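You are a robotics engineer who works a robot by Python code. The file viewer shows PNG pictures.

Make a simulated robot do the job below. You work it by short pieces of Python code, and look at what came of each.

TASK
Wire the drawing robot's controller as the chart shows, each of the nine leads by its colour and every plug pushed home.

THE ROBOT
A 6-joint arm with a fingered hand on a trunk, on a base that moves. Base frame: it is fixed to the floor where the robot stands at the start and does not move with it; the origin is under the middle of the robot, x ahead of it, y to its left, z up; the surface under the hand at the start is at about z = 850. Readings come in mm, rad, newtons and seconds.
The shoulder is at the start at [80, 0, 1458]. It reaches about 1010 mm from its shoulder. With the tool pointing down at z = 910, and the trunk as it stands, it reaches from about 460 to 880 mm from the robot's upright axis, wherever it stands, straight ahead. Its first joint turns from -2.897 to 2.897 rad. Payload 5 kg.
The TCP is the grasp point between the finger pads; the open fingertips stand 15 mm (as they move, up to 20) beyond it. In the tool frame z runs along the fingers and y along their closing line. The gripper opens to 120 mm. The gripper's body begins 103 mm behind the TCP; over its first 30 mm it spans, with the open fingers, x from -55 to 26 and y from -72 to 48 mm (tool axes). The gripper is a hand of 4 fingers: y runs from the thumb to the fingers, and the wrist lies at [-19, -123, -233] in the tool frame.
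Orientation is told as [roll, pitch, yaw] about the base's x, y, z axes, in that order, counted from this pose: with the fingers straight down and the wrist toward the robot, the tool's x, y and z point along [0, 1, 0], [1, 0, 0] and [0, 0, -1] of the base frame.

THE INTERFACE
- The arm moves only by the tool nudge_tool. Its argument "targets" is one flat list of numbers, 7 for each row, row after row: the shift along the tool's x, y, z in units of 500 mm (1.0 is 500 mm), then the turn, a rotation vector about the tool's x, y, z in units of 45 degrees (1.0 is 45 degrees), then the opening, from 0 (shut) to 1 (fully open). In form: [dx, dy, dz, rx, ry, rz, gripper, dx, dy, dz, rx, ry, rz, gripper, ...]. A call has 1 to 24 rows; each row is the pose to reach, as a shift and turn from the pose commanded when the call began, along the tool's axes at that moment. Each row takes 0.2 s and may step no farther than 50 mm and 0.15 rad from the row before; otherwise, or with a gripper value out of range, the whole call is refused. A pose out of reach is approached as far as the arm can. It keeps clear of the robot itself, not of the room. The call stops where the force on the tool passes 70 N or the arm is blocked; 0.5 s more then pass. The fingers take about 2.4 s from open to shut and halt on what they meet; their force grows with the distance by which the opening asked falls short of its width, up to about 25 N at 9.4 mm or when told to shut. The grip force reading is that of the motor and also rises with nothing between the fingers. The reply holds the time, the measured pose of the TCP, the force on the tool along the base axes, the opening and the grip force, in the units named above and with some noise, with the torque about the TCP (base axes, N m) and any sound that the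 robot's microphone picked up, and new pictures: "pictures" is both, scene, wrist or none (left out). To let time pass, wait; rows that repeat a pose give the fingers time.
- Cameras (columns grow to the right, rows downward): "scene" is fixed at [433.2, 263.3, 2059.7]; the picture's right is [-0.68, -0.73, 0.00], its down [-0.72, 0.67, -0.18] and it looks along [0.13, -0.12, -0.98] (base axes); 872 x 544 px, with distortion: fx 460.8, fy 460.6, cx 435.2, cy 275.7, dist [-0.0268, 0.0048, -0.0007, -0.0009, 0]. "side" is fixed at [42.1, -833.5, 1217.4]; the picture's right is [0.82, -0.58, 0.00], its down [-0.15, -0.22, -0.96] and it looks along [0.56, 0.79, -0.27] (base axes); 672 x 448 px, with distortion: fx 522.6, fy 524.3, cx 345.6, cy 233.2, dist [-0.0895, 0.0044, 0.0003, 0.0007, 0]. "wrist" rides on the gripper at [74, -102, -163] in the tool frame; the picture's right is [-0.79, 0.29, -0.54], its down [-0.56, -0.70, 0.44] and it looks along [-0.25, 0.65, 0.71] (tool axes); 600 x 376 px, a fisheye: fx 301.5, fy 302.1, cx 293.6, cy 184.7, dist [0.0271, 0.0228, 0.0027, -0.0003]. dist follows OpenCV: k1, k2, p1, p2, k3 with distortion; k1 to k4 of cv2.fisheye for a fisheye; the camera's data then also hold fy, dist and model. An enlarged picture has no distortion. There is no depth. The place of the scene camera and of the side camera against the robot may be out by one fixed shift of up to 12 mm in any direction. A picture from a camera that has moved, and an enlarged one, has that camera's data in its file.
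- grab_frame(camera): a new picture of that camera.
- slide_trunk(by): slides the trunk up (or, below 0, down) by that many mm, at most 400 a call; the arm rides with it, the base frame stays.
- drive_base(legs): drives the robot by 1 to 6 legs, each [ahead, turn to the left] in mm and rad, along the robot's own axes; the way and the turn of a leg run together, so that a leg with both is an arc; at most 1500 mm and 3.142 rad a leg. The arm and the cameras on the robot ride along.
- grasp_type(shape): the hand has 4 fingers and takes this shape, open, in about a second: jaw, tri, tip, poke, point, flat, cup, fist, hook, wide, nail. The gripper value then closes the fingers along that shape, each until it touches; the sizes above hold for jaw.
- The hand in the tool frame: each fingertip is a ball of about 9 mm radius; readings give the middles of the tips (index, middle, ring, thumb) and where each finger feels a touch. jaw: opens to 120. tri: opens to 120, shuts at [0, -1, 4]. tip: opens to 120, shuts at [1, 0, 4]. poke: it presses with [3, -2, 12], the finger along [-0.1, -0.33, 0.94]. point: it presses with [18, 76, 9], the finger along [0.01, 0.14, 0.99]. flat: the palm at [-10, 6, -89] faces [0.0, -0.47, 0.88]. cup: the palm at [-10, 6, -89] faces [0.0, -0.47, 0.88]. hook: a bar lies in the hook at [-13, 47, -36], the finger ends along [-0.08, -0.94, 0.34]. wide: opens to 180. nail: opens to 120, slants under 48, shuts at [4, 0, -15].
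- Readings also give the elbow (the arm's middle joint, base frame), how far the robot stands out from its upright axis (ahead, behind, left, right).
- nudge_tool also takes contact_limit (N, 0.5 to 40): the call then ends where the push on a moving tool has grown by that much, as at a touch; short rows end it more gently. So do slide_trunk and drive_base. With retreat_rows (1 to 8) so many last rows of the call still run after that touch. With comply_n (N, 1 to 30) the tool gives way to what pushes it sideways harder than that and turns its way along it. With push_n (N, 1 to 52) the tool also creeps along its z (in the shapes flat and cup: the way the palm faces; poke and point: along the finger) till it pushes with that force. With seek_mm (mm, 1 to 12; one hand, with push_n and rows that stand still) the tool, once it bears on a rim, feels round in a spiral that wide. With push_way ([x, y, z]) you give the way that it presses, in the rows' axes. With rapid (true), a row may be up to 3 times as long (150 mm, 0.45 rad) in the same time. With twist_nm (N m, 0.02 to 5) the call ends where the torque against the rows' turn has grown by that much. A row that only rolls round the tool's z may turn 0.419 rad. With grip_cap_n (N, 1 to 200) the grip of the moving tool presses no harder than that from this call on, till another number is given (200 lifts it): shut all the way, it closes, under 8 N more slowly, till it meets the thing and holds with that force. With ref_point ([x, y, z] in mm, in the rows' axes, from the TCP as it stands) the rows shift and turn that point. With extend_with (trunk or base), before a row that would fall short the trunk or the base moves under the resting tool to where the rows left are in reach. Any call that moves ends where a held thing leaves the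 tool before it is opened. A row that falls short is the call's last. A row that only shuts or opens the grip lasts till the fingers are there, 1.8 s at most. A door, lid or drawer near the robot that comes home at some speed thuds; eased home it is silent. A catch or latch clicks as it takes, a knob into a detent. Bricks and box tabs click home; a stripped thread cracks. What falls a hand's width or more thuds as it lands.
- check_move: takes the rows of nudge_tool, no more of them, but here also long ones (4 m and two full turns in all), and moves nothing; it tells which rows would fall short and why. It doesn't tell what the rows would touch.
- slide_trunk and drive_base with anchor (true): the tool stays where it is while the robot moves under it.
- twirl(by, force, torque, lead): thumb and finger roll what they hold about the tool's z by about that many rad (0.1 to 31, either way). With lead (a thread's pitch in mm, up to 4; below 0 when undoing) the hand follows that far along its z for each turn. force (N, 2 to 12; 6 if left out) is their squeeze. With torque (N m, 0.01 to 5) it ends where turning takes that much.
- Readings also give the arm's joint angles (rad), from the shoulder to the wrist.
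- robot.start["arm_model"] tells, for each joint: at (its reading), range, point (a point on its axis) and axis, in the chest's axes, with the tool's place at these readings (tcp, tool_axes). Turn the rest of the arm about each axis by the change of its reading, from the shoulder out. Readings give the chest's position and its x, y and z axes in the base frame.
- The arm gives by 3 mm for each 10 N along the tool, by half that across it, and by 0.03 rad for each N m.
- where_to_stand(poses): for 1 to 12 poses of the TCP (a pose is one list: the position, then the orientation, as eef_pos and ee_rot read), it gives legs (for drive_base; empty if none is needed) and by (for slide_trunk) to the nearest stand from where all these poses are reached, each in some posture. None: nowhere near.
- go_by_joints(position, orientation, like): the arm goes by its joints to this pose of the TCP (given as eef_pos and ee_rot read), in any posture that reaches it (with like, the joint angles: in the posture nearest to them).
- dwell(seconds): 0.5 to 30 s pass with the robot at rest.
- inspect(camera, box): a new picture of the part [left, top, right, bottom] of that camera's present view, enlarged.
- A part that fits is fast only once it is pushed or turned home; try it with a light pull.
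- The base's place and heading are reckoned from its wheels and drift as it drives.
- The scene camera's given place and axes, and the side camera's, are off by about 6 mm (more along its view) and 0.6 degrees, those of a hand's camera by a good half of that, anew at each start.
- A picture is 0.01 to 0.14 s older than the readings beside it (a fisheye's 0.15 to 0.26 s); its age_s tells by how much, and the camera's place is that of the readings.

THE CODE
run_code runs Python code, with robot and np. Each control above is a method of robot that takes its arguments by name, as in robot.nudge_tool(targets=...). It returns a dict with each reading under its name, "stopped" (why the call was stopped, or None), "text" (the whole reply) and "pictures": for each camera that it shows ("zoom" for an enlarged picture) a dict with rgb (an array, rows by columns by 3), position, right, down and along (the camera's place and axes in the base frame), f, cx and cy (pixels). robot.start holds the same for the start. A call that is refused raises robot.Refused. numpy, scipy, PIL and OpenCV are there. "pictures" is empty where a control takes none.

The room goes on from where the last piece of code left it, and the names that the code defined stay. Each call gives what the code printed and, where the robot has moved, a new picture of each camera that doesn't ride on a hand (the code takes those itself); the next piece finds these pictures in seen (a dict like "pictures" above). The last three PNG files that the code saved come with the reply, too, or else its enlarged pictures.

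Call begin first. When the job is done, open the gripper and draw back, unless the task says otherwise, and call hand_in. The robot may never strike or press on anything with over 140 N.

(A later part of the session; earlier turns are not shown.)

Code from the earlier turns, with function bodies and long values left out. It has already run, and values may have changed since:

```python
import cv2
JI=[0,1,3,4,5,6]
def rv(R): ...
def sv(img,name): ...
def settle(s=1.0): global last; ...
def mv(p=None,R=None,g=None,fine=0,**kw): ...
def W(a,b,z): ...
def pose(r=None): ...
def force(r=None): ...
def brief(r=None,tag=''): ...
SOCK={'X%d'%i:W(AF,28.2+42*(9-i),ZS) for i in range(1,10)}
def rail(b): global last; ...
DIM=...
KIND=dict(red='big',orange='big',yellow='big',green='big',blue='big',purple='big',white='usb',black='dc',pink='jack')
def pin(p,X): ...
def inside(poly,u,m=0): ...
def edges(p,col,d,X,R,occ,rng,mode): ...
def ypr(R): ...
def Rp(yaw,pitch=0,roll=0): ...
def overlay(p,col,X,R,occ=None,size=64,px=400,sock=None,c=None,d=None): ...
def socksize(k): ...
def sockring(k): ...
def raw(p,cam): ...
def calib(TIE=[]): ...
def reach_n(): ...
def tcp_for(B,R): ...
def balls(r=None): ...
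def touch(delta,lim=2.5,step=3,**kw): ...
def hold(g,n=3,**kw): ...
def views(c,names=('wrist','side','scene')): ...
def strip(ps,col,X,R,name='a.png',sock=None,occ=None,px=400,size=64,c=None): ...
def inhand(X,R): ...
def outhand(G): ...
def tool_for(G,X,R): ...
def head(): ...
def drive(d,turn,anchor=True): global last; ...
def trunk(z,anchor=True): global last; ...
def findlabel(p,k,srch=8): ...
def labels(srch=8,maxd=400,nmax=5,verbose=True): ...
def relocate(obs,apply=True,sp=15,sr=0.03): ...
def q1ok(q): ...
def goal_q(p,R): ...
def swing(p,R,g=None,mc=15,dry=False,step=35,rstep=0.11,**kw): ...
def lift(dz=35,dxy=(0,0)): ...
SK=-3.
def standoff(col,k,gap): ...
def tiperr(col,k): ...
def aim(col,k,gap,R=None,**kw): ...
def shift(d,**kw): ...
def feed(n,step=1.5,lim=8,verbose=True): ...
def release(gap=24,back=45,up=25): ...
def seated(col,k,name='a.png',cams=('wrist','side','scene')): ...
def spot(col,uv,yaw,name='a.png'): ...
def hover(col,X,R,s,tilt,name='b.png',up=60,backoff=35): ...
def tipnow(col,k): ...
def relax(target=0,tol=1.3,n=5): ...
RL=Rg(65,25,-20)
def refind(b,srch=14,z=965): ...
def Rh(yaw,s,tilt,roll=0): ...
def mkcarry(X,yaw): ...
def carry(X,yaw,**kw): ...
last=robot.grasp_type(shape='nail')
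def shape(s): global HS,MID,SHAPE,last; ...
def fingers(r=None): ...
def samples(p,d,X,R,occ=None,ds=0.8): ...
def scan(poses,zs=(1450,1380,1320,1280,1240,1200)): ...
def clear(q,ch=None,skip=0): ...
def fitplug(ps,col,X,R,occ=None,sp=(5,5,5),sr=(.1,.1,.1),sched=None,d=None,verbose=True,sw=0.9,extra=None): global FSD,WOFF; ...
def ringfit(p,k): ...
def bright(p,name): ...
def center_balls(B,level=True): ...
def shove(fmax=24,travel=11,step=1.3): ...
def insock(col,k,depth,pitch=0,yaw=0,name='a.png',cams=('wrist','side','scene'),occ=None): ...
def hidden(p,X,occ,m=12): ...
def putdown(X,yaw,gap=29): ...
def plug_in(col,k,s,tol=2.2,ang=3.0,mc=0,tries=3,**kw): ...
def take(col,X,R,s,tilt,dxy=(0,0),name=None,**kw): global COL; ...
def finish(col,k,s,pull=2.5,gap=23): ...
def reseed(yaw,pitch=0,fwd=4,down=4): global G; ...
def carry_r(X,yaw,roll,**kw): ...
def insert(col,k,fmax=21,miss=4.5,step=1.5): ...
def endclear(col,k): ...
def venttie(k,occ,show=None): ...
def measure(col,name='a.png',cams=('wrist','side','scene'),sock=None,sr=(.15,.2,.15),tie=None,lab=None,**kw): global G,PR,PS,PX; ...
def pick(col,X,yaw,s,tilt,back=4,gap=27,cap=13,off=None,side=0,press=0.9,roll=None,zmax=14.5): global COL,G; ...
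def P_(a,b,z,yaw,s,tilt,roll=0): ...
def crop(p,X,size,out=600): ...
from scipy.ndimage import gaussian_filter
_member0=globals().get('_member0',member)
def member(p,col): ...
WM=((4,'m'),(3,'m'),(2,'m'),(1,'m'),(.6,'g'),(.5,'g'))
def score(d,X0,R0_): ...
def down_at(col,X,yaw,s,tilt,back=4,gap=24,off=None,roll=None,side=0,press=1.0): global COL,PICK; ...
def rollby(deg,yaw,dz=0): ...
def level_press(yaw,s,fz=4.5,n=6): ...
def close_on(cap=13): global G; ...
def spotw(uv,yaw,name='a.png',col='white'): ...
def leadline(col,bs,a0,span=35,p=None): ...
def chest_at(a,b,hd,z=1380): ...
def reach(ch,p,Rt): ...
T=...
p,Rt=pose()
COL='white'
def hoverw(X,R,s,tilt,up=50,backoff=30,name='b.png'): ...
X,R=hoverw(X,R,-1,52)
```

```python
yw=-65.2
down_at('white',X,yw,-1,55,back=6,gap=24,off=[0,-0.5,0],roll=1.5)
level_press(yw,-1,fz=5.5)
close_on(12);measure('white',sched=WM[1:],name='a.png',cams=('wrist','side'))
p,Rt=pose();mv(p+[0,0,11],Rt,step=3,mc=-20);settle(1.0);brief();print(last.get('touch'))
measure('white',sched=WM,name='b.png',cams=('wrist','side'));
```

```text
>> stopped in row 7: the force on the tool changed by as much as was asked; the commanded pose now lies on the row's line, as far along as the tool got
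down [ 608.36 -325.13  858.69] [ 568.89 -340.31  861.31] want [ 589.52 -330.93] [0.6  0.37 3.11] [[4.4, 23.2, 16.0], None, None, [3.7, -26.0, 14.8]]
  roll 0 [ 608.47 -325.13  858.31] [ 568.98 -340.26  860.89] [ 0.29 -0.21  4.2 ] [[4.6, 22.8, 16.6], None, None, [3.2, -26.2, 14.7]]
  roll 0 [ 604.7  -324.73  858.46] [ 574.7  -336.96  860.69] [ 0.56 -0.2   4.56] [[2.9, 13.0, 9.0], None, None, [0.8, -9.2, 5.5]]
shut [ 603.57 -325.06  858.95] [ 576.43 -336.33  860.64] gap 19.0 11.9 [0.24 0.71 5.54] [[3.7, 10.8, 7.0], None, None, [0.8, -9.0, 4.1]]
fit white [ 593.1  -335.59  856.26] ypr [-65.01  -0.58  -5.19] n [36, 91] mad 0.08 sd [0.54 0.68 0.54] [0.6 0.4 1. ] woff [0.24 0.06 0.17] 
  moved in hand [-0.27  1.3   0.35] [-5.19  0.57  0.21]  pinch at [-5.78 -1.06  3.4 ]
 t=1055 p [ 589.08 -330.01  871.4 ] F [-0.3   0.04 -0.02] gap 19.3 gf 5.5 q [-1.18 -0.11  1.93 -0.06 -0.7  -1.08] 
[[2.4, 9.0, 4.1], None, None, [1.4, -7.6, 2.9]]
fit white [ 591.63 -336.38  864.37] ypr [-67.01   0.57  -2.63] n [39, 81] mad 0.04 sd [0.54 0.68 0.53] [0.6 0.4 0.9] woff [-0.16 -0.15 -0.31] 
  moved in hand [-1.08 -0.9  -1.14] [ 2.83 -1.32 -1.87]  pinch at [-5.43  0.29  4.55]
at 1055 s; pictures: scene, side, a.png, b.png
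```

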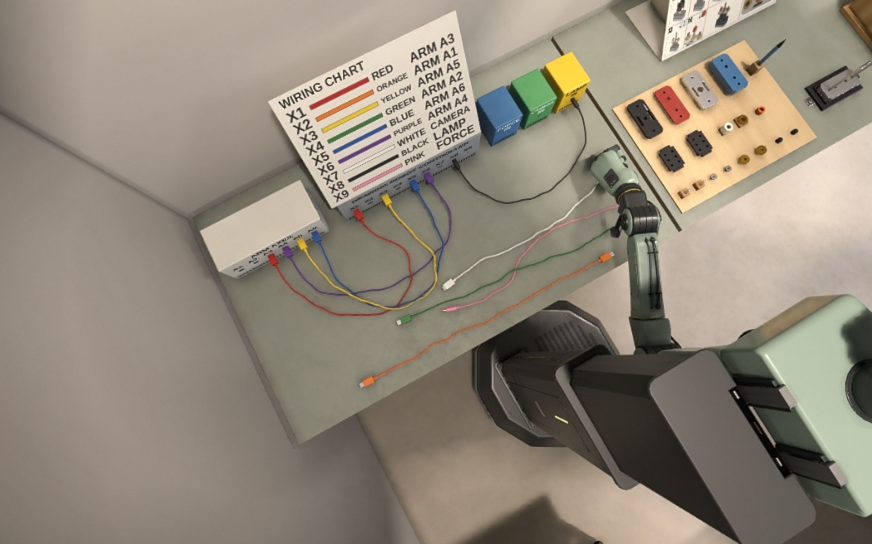

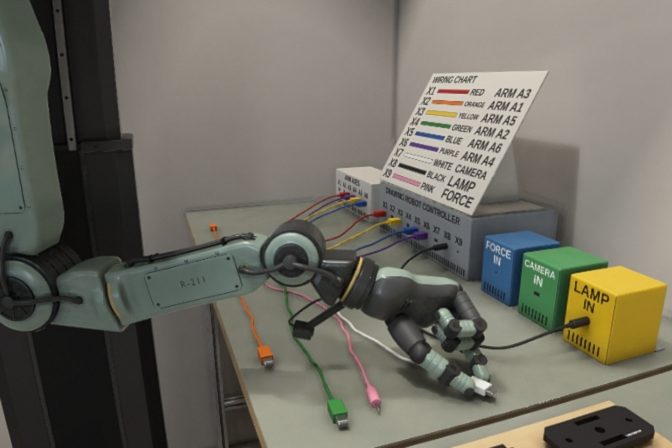

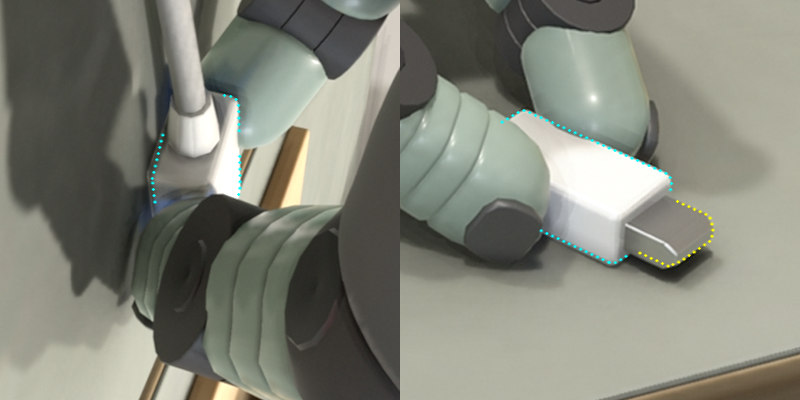

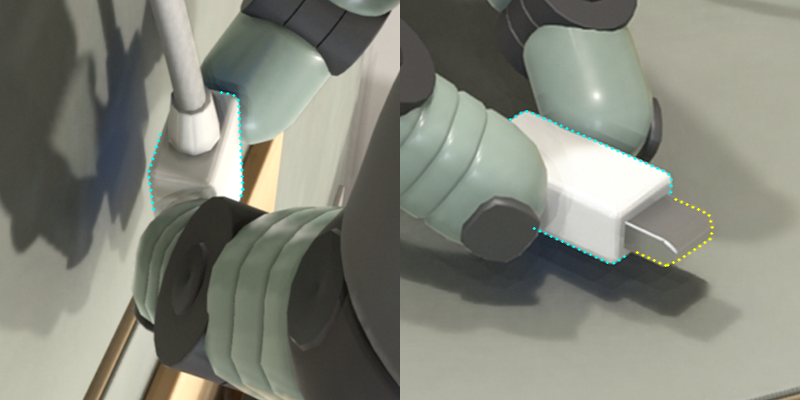

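```python
hold(0,4,grip_cap_n=25);settle(1.5);print(last.get('touch'));measure('white',sched=WM,name=None,cams=('wrist','side'))
assert last['finger_gap']>5
endclear('white','CAMERA')
carry(W(595,-300,895),-55,mc=-20,step=10);carry(W(625,-225,912),-30,step=12);carry(W(700,-200,910),0,step=12)
settle(.6);measure('white',sched=WM,name='b.png');print(last.get('touch'))
```

```text
[[2.5, 9.1, 3.9], None, None, [0.7, -7.8, 3.2]]
fit white [ 591.63 -336.28  864.22] ypr [-65.51   0.45  -2.6 ] n [37, 78] mad 0.04 sd [0.54 0.68 0.53] [0.6 0.4 1. ] woff [-0.16 -0.13 -0.29] 
  moved in hand [-0.09  0.04 -0.15] [0.05 0.06 1.5 ]  pinch at [-4.61 -0.55  4.06]
at full depth [-1.11  0.45  1.3   1.06 -1.3  -2.34] 0.0 (1.1, 'small', 1) (60.5, 'table', 15)
 t=1059 p [ 589.42 -294.65  900.1 ] F [0.41 0.01 0.  ] gap 17.8 gf 10.6 q [-1.14 -0.14  2.03  0.27 -0.78 -1.38] 
 t=1061 p [ 620.97 -220.02  918.9 ] F [ 0.89 -0.59 -0.4 ] gap 17.2 gf 11.4 q [-1.1  -0.07  2.02  0.71 -1.04 -1.83] 
 t=1063 p [ 692.25 -199.39  918.1 ] F [ 1.31  0.15 -0.7 ] gap 14.9 gf 11.6 q [-1.04  0.27  1.6   1.06 -1.43 -2.26] 
fit white [ 698.78 -200.5   912.67] ypr [ -4.11  13.18 -19.32] n [31, 13, 25] mad 0.18 sd [0.19 0.33 0.32] [0.9 0.8 1.6] woff [-0.07  0.   -0.13] 
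  moved in hand [ 0.16 -1.19  1.53] [-19.77 -12.58  -6.38]  pinch at [-3.24 -0.43  3.04]
[[2.5, 9.1, 4.7], None, None, [1.2, -7.6, 3.6]]
at 1063 s; pictures: scene, side, b.png
```

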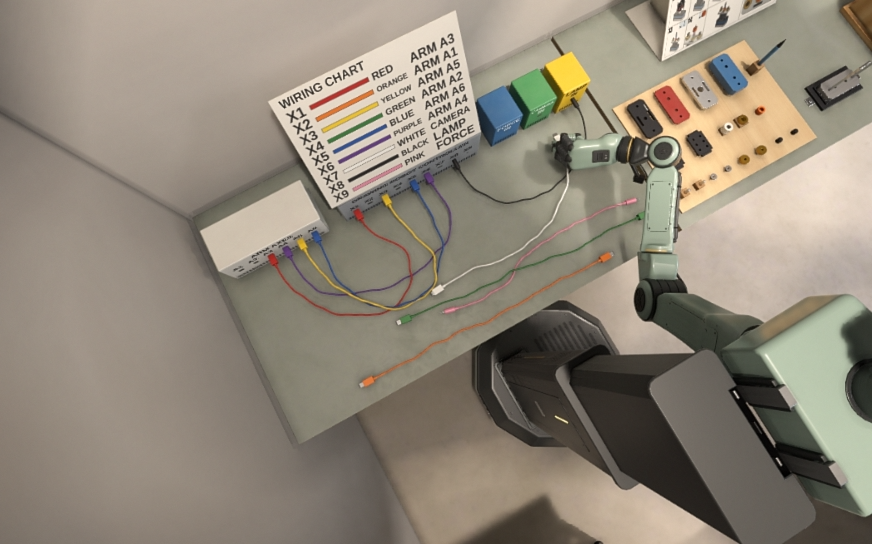

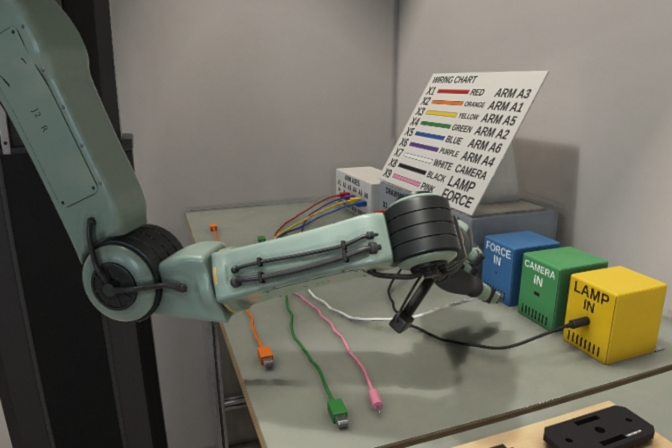

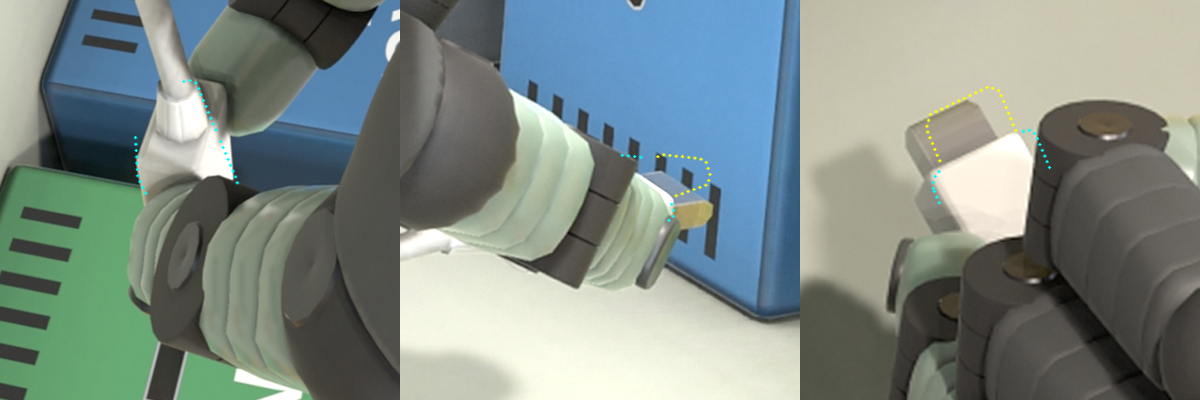

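```python
R1_=PR@cv2.Rodrigues(np.radians([-19.77,-12.58,-6.38]))[0].T;X1_=PX-R1_@np.array([0.16,-1.19,1.53]);G=inhand(X1_,R1_);GW=G;print(X1_,ypr(R1_))
def member(p,col):
    if col!='white': return _member0(p,col)
    if 'fl' not in p: _member0(p,'red')
    if 'mw' not in p:
        im=gaussian_filter(np.asarray(p['rgb']).astype(np.float32),(1.2,1.2,0));ref={'wrist':[1,.975,.92],'side':[1,1,.96],'scene':[1,.93,.845]}[p['cam']]
        n=im/ref;L=n.mean(-1);gr=(n[...,1]-(n[...,0]+n[...,2])/2)/(L+10);br=(n[...,2]-n[...,0])/(L+10)
        m=np.clip((0.045-gr)/0.035,0,1)*np.clip((0.2-np.abs(br))/0.08,0,1);top=np.percentile(L[m>.5],97) if (m>.5).sum()>50 else L.max()
        p['mw']=m*np.clip((L/top-0.3)/0.3,0,1)
    return p['mw']
ps=views(X1_);print([p.get('cam') for p in ps])
sv(np.vstack([np.hstack([overlay(p,'white',X1_,R1_,fingers()) for p in ps]),np.hstack([crop(dict(p,rgb=(255*member(p,'white')).astype(np.uint8)[...,None].repeat(3,2)),X1_+[6,0,0],64,400) for p in ps])]),'a.png')
```

```text
[ 698.61 -199.31  911.14] [ 0.07 -0.23  0.07]
['wrist', 'side', 'scene']
at 1063 s; pictures: a.png
```

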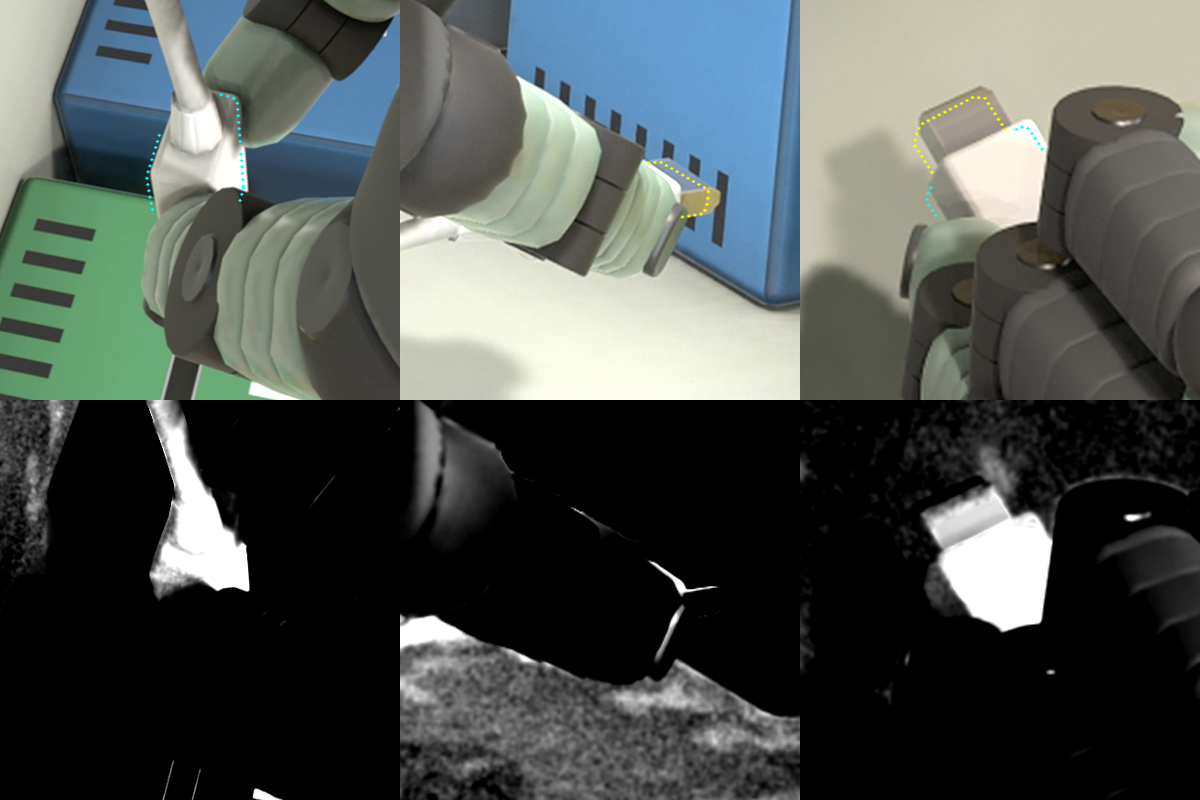

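```python
WG=((2,'g'),(1.4,'g'),(1,'g'),(.7,'g'),(.5,'g'))
measure('white',sched=WG,sr=(.03,.04,.04),name='b.png')
aim('white','CAMERA',10);settle(.7)
G0=G;measure('white',sock='CAMERA',sched=WG,sr=(.03,.04,.04),name='a.png');brief()
```

```text
fit white [ 699.74 -199.77  911.37] ypr [-2.03  0.88  0.18] n [37, 26, 55] mad 0.06 sd [0.13 0.23 0.21] [0.7 0.5 0.8] woff [-0.36  0.96  0.25] 
  moved in hand [ 1.13 -0.46  0.23] [ 0.1  -1.12 -2.1 ]  pinch at [-4.69 -0.02  3.56]
fit white [ 759.44 -198.17  902.28] ypr [-2.17  1.04 -0.63] n [41, 14, 34] mad 0.08 sd [0.17 0.35 0.25] [0.7 0.4 1. ] woff [-0.47  0.65 -0.85] 
  moved in hand [-0.9   0.91 -0.4 ] [-0.74 -0.72 -2.36]  pinch at [-3.7  -1.14  4.  ]
  TIP-SOCKET [-8.88 -0.14  1.8 ] ypr [-2.17  1.04 -0.63]
 t=1065 p [ 752.6  -198.97  909.8 ] F [-0.42 -0.12 -0.17] gap 14.9 gf 11.5 q [-1.09  0.42  1.35  1.06 -1.38 -2.33]
at 1065 s; pictures: scene, side, b.png, a.png
```

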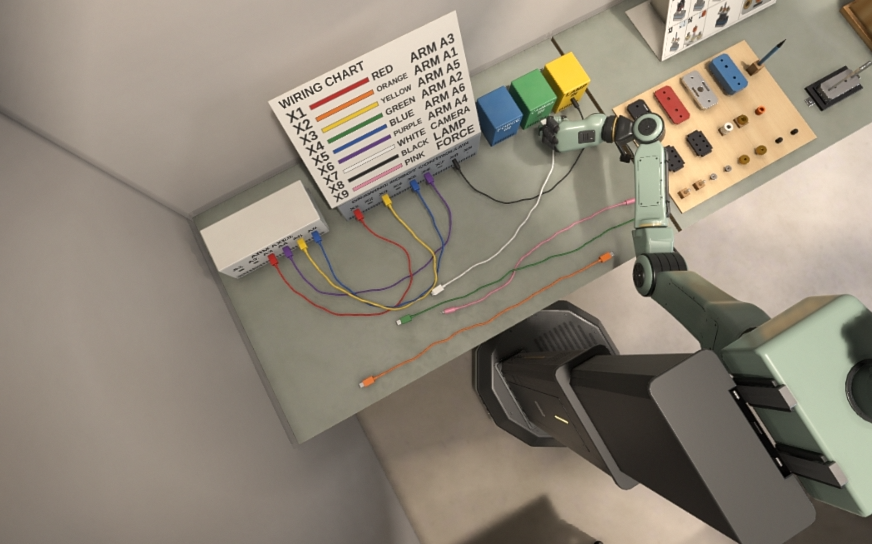

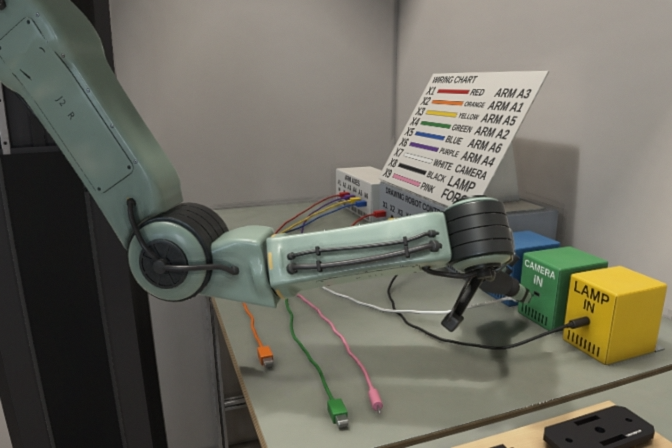

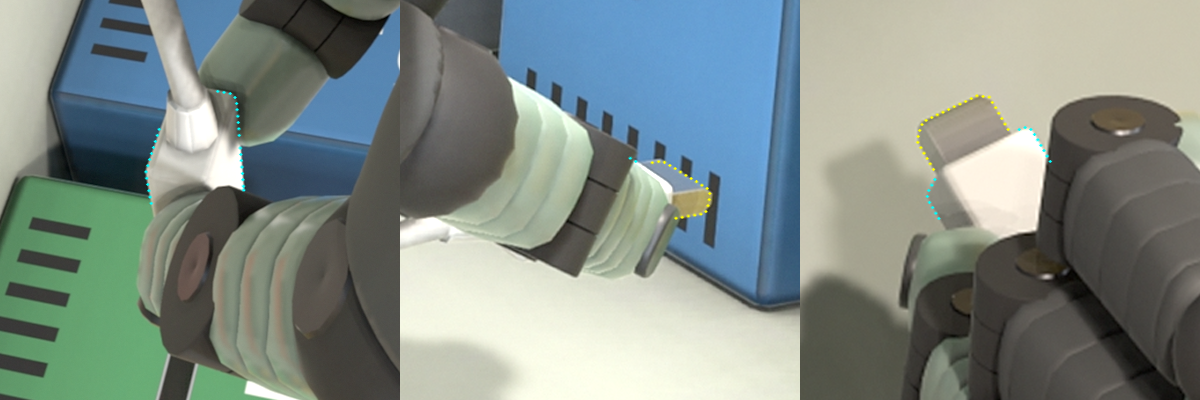

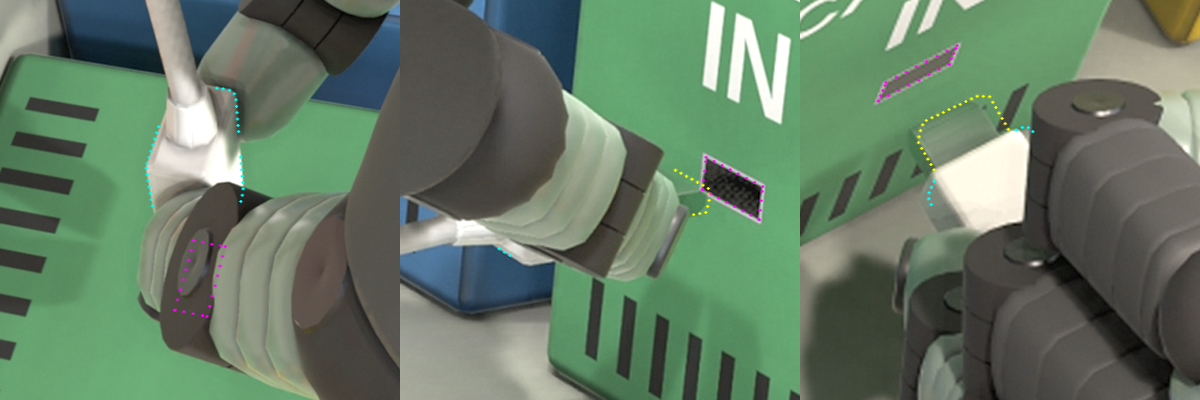

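```python
def big(ps,col,X,R,k,size=40,px=600,name='a.png',ov=True):
    c=X+R[:,0]*(20)
    sv(np.vstack([np.hstack([overlay(p,col,None,R,None,size=size,px=px,c=c) for p in ps]),np.hstack([overlay(p,col,X,R,None,size=size,px=px,c=c,sock=k) for p in ps])]),name)
big(PS[1:],'white',PX,PR,'CAMERA')
```

```text
at 1065 s; pictures: a.png
```

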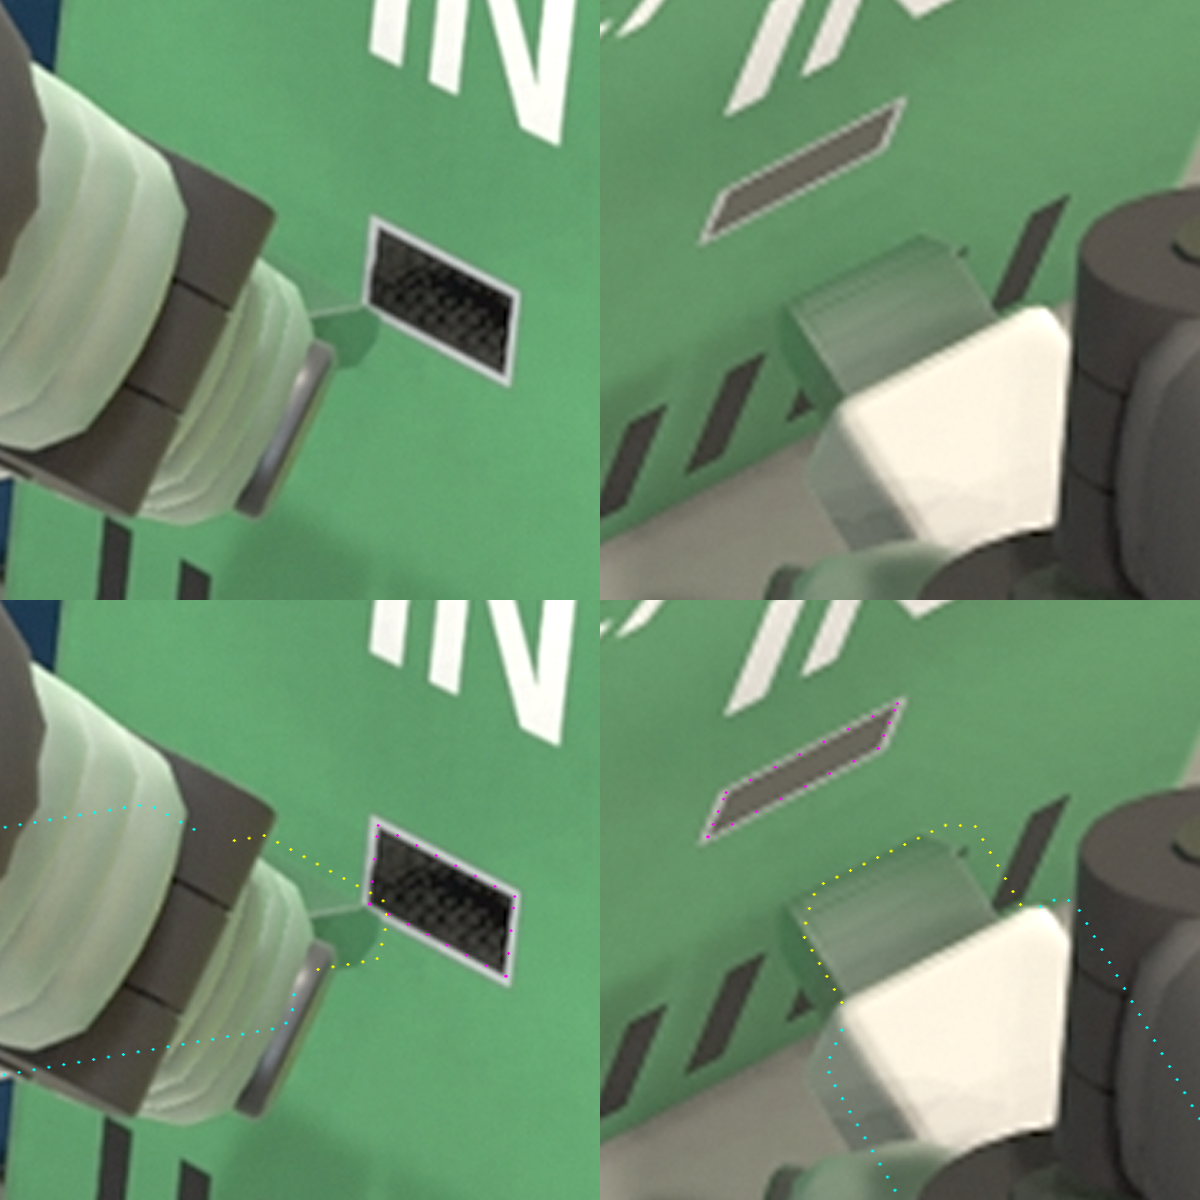

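```python
from scipy.optimize import least_squares
def cropuv(p,c,P3,size=40,px=600):
    sc_=p['f']/((c-p['position'])@p['along']);k=px/(size*sc_);return k*(pin(p,P3)-pin(p,c))+px/2
c=PX+PR[:,0]*20;Rr=Rp(-1.5,.5,0)
def res(x):
    a=cropuv(PS[2],c,x+Rr@np.array([13.6,0,4.8]))-[345,355]
    e=cropuv(PS[1],c,np.array([x+Rr@np.array([xx,-5.9,2.05]) for xx in (15,21.6)]));t=(e[1]-e[0])/np.linalg.norm(e[1]-e[0]);n=np.array([-t[1],t[0]])
    return np.r_[a,(np.array([337,311])-e[0])@n]
x=least_squares(res,PX).x;print('by eye',x,'tip-sock',x+Rr[:,0]*23-SOCK['CAMERA'])
occ=fingers()
for db in (0,1,2):
    pp=[dict(p) for p in PS];X_,R_=fitplug(pp,'white',x+[0,db-1,0],Rr,occ,sp=(1,1,1),sr=(.02,.02,.02),sw=1.5,sched=((1.2,'g'),(.8,'g'),(.6,'g'),(.5,'g')))
pp=[dict(p) for p in PS];X_,R_=fitplug(pp,'white',x,Rr,occ,sp=(1,1,1),sr=(.02,.02,.02),sw=1.5,sched=((1.2,'g'),(.8,'g'),(.6,'g'),(.5,'g')))
big(pp,'white',X_,R_,'CAMERA',px=500)
```

```text
by eye [ 759.6  -197.26  901.64] tip-sock [-8.71  1.05  0.94]
fit white [ 759.59 -197.45  901.7 ] ypr [-0.54  0.2  -0.26] n [38, 20, 40] mad 0.09 sd [0.16 0.27 0.2 ] [0.7 0.4 0.8] woff [ 0.41 -0.03  0.32] 
fit white [ 759.92 -197.14  901.65] ypr [-1.01  0.32 -0.1 ] n [40, 18, 45] mad 0.06 sd [0.13 0.24 0.2 ] [0.7 0.4 0.7] woff [ 0.44 -0.18  0.31] 
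fit white [ 759.93 -197.03  901.66] ypr [-1.2   0.38 -0.07] n [40, 18, 44] mad 0.06 sd [0.13 0.24 0.21] [0.7 0.4 0.7] woff [ 0.48 -0.29  0.3 ] 
fit white [ 759.92 -197.14  901.65] ypr [-1.01  0.32 -0.1 ] n [40, 18, 45] mad 0.06 sd [0.13 0.24 0.2 ] [0.7 0.4 0.7] woff [ 0.44 -0.18  0.31]
at 1065 s; pictures: a.png
```

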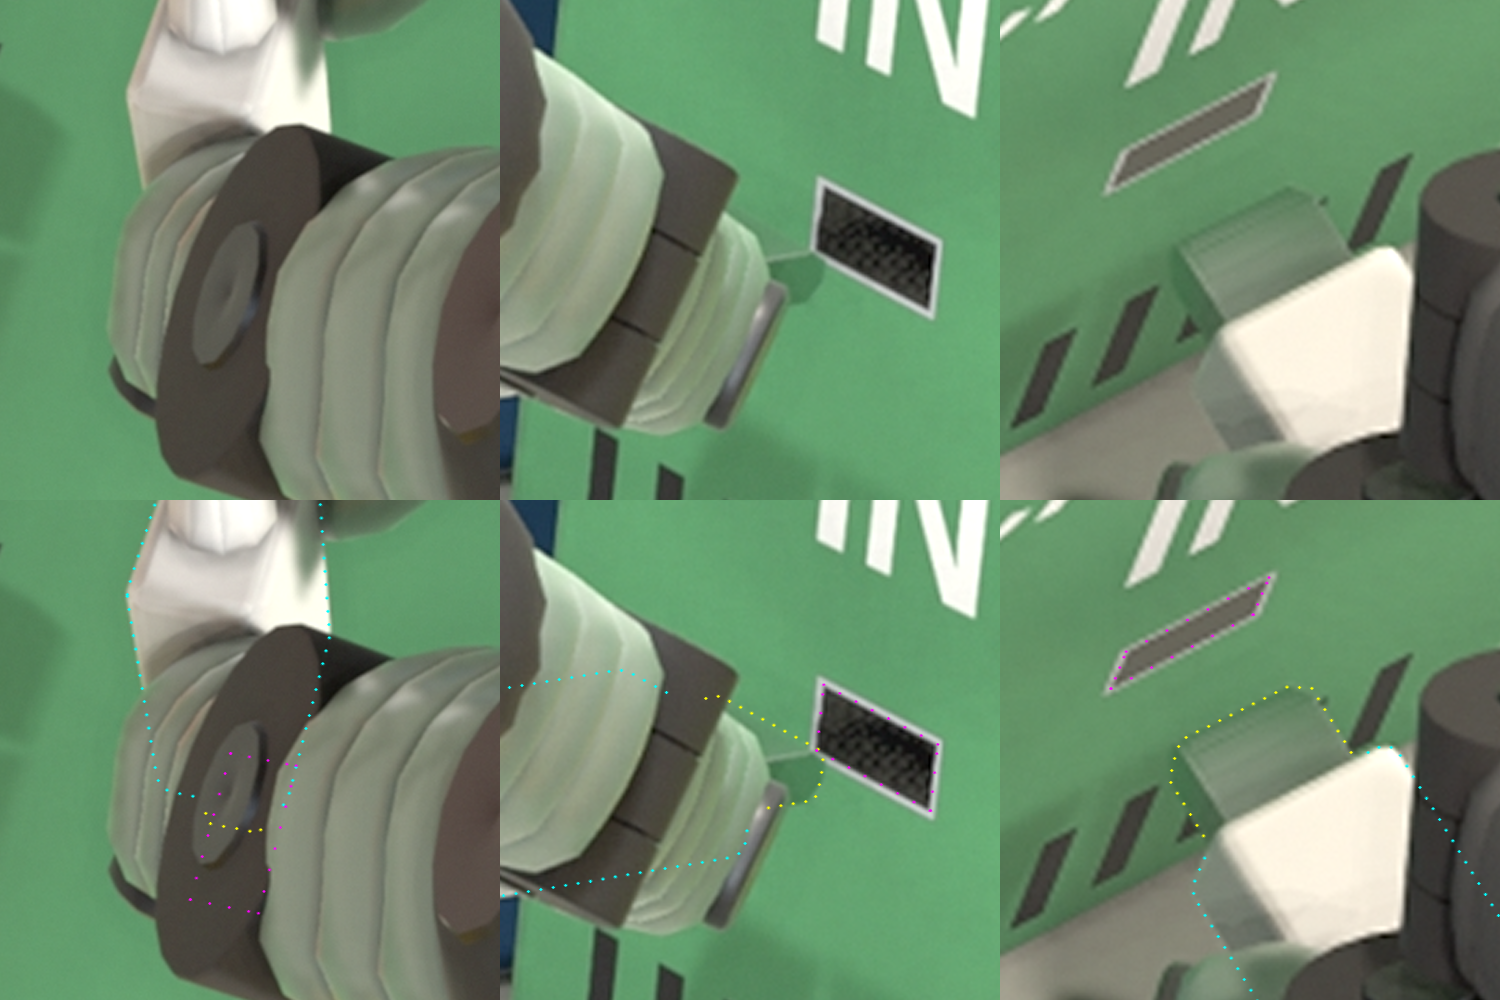

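```python
G=inhand(X_,R_);PX,PR=X_,R_
def measure_ms(col,sock=None,cams=('wrist','side','scene'),name='a.png',sr=(.025,.025,.025),starts=1.3,sw=1.5,tie=False,px=450):
    global G,PX,PR,PS
    X1,R1=outhand(G);P0=views(X1+R1[:,0]*8,cams);occ=fingers();d=DIM[KIND[col]];best=None
    for p in P0: member(p,col)
    if tie:
        off,B,c=venttie(sock,occ);print('  face seen off by',off,'score %.2f'%c)
        if c>.6: P0[0]['position']=P0[0]['position']-off;sw=B*[.2,.2,1.]
    for o in [(0,0,0)]+[tuple(s*starts*e) for e in np.eye(3) for s in (1,-1)]:
        pp=[dict(p) for p in P0]
        if not tie and cams[0]=='wrist': pp[0]['position']=pp[0]['position']+np.array(o)
        X_,R_=fitplug(pp,col,X1+o,R1,occ,sp=(1.5,1.5,1.5),sr=sr,sw=sw,sched=((1.3,'g'),(.9,'g'),(.6,'g'),(.5,'g')),verbose=False);s=0
        for p in pp:
            e=edges(p,col,d,X_,R_,occ,0.6,'g');r=((pin(p,e[:,:3]@R_.T+X_)-e[:,3:5])*e[:,5:7]).sum(1)*e[:,7] if len(e) else np.zeros(0);s+=np.exp(-.5*(r/.15)**2).sum()
        if best is None or s>best[0]: best=(s,X_,R_,pp,P0[0]['position']-pp[0]['position'])
    s,PX,PR,PS,w=best;mid=sum(balls())/2
    print('fit',col,PX,ypr(PR),'score %.0f'%s,'woff',w,'moved',R1.T@(PX-X1),np.degrees(rv(R1.T@PR)),'pinch',PR.T@(mid-PX));G=inhand(PX,PR)
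    if name:
        c=PX+PR[:,0]*12;sv(np.vstack([np.hstack([overlay(p,col,None,PR,None,size=52,px=px,c=c) for p in PS]),np.hstack([overlay(p,col,PX,PR,occ,size=52,px=px,c=c,sock=sock) for p in PS])]),name)
    if sock: tiperr(col,sock)
aim('white','CAMERA',4);settle(.7);measure_ms('white','CAMERA')
```

```text
fit white [ 763.41 -200.29  899.58] [-0.25  0.11  2.28] score 66 woff [-1.13  1.16 -0.66] moved [-0.97 -0.39 -0.34] [ 2.21 -0.08 -0.18] pinch [-3.72 -1.64  4.79]
  TIP-SOCKET [-4.89 -1.48 -1.28] ypr [-0.25  0.11  2.28]
at 1067 s; pictures: scene, side, a.png
```

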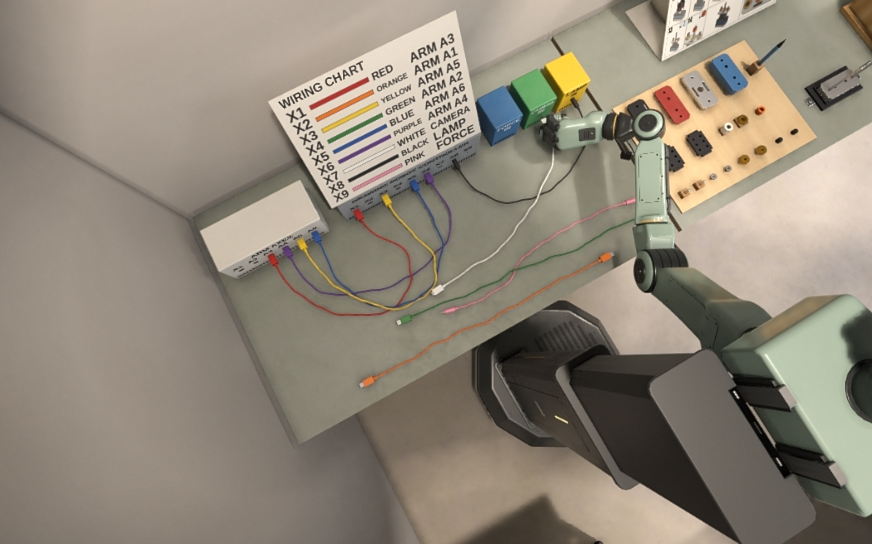

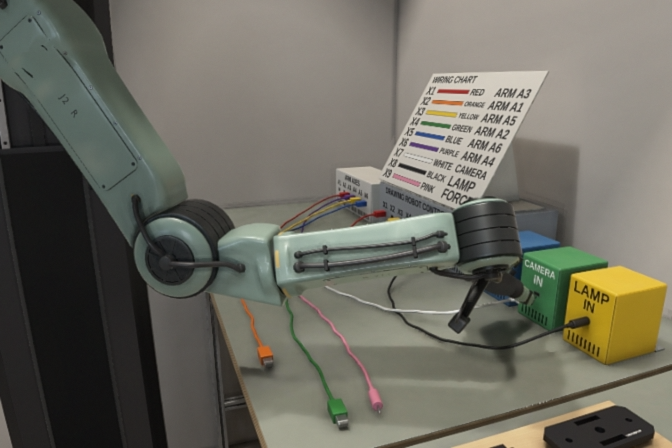

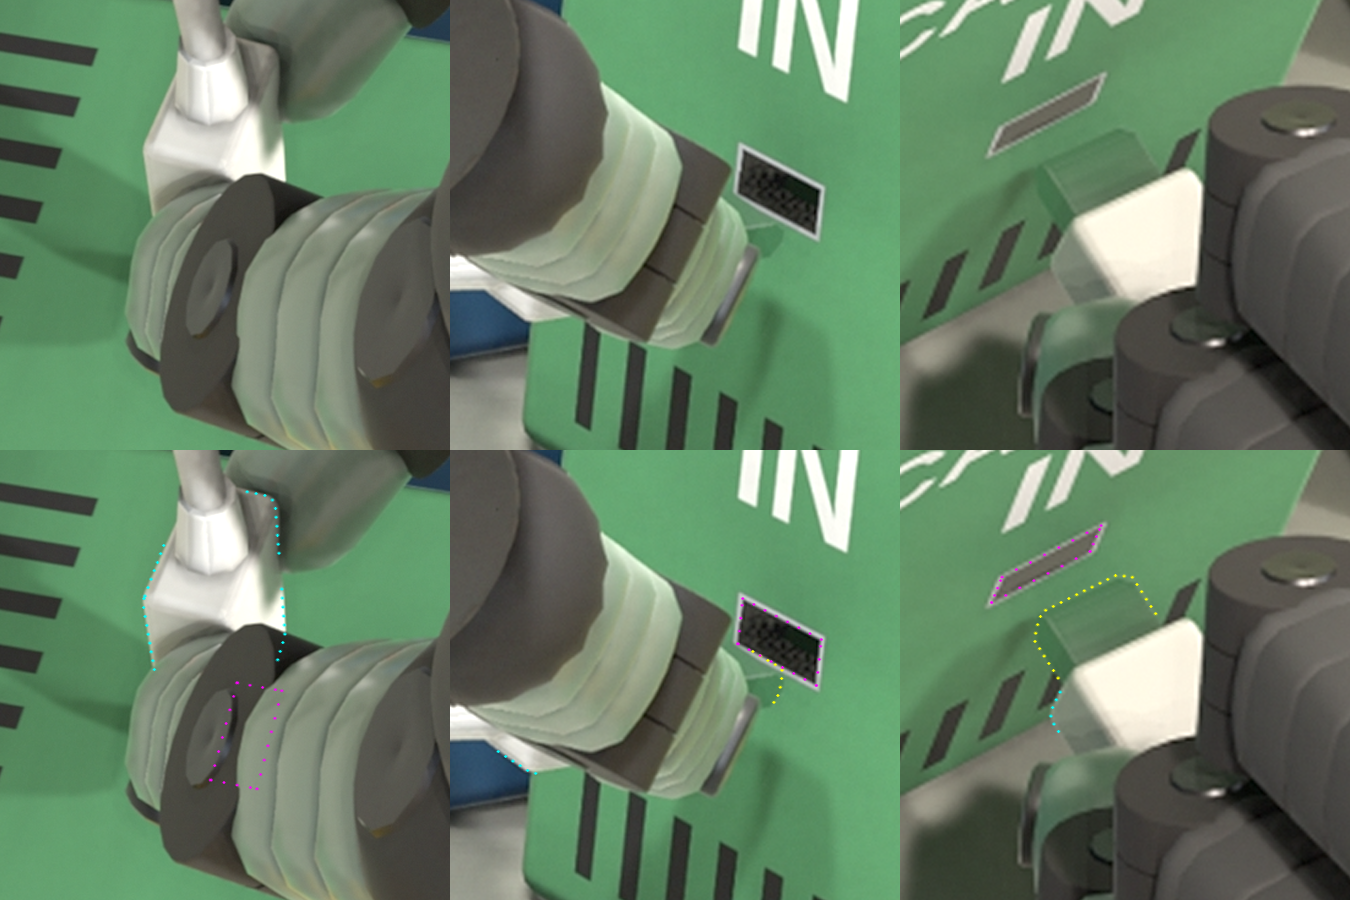

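```python
ok=insert('white','CAMERA',fmax=19,miss=4.0,step=1.2);brief()
ps=views(SOCK['CAMERA']-[8,0,0]);sv(np.hstack([overlay(p,'white',None,np.eye(3),None,size=52,px=450,c=SOCK['CAMERA']-[8,0,0]) for p in ps]),'a.png')
```

```text
-3.7(-0.6,-0.8)F0,0,-0 -2.6(0.2,-0.7)F-0,-0,0 -2.0(-0.2,0.8)F-0,0,-0 -0.9(0.0,1.2)F0,0,-0 -0.6(-1.1,-1.0)F-1,0,-0 1.1(0.7,0.1)F-2,0,0 1.1(1.6,-1.2)F-3,-1,0 2.3(-0.1,-0.2)F-5,-0,1
NO SNAP [[3.8, 7.7, 3.6], None, None, [2.0, -9.4, 4.3]]
 t=1073 p [ 764.33 -200.52  909.1 ] F [-4.89 -0.09  0.66] gap 14.2 gf 24.5 q [-1.1   0.46  1.28  1.07 -1.38 -2.36]
at 1073 s; pictures: scene, side, a.png
```

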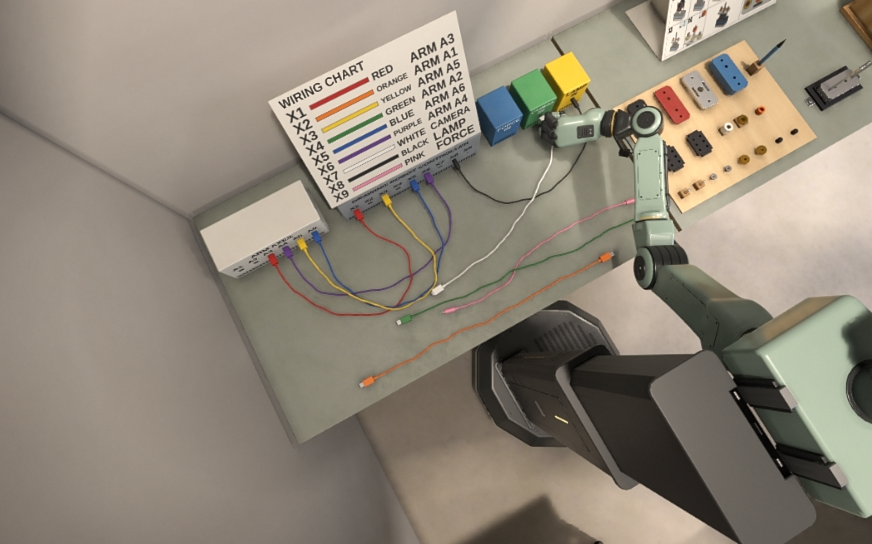

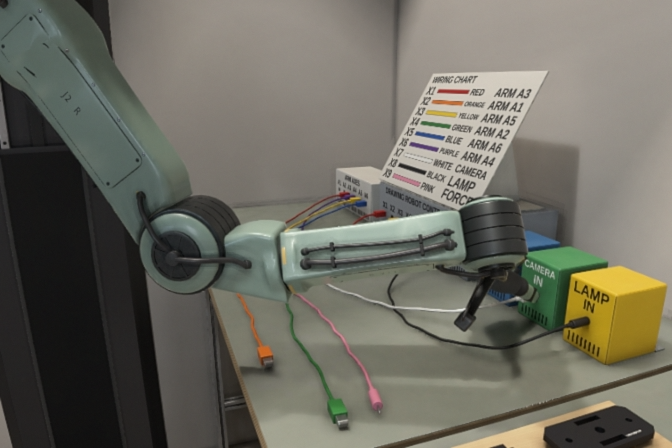

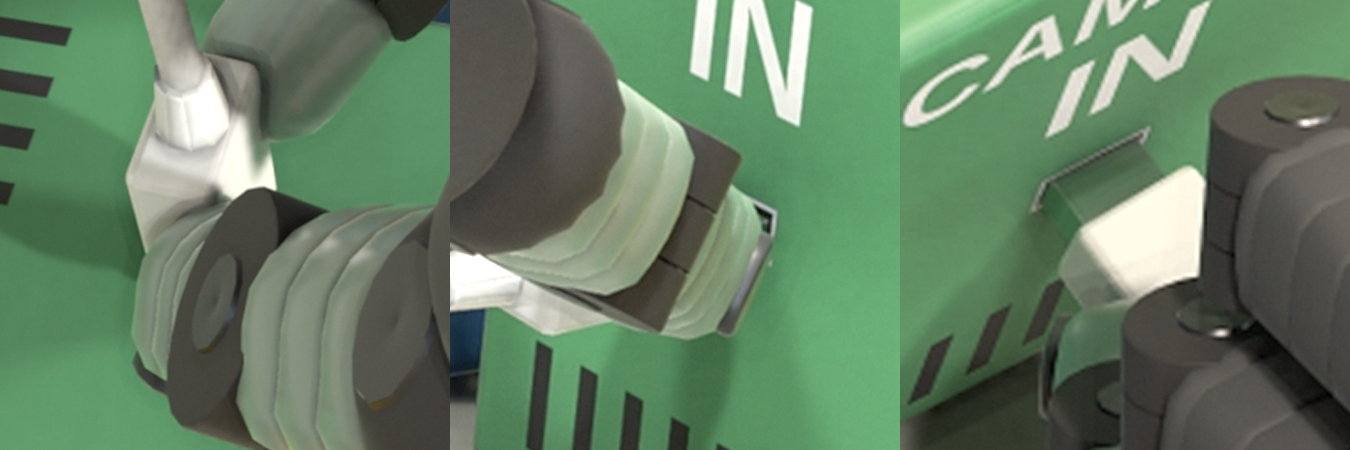

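```python
G0=G;measure_ms('white','CAMERA',cams=('wrist','side','scene'),sr=(.03,.05,.03));print(force(),last['torque'])
```

```text
fit white [ 769.89 -199.8   900.57] [ 1.18 -1.66  3.51] score 64 woff [ 0.19 -0.24 -0.57] moved [-0.73 -0.87  0.02] [1.21 1.95 1.34] pinch [-4.01 -0.94  4.42]
  TIP-SOCKET [ 1.57 -0.41 -1.  ] ypr [ 1.18 -1.66  3.51]
[-4.89 -0.09  0.66] [-0.01, 0.04, -0.04]
at 1073 s; pictures: a.png
```

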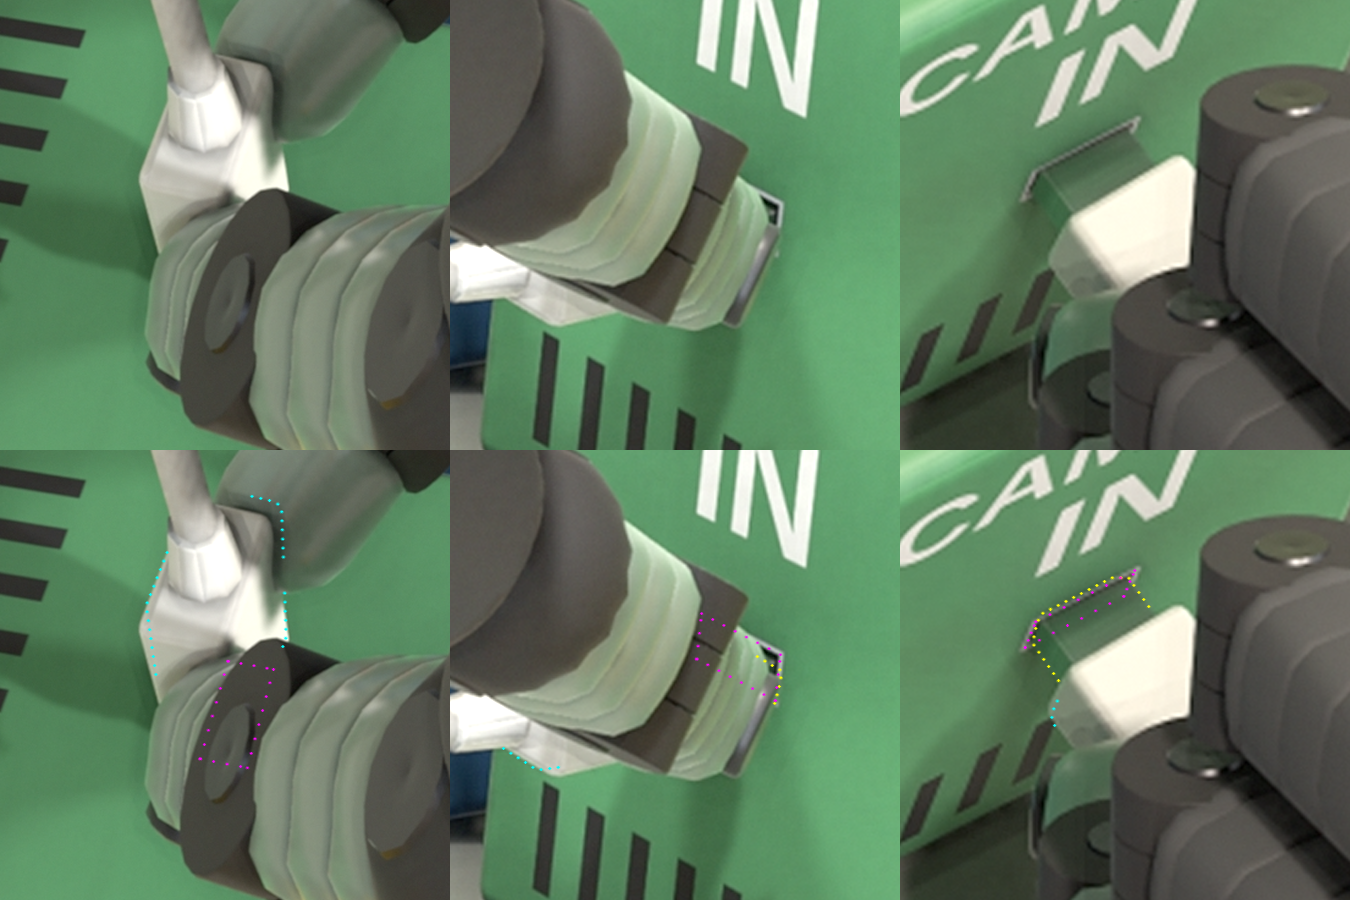

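```python
G=G0
shift([0.6,0.2,0.6]);print(force())
ok=shove(fmax=15,travel=11,step=1.2);brief()
def peek(k,name='a.png',back=8,size=52):
    ps=views(SOCK[k]-[back,0,0]);sv(np.hstack([overlay(p,COL,None,np.eye(3),None,size=size,px=450,c=SOCK[k]-[back,0,0]) for p in ps]),name)
peek('CAMERA')
```

```text
[-4.87  0.31  0.93]
1.1 F-7,-1,2 | 1.2 F-7,-1,2 | 2.0 F-10,-0,1 | 2.3 F-12,0,1 | 3.0 F-15,0,2 | 3.3 F-17,-0,3
NO SNAP [[2.4, 7.9, 4.0], None, None, [3.3, -9.9, 4.3]]
 t=1078 p [ 767.75 -200.51  911.7 ] F [-17.13  -0.03   3.03] gap 14.3 gf 24.9 q [-1.1   0.48  1.26  1.06 -1.38 -2.35]
at 1078 s; pictures: scene, side, a.png
```

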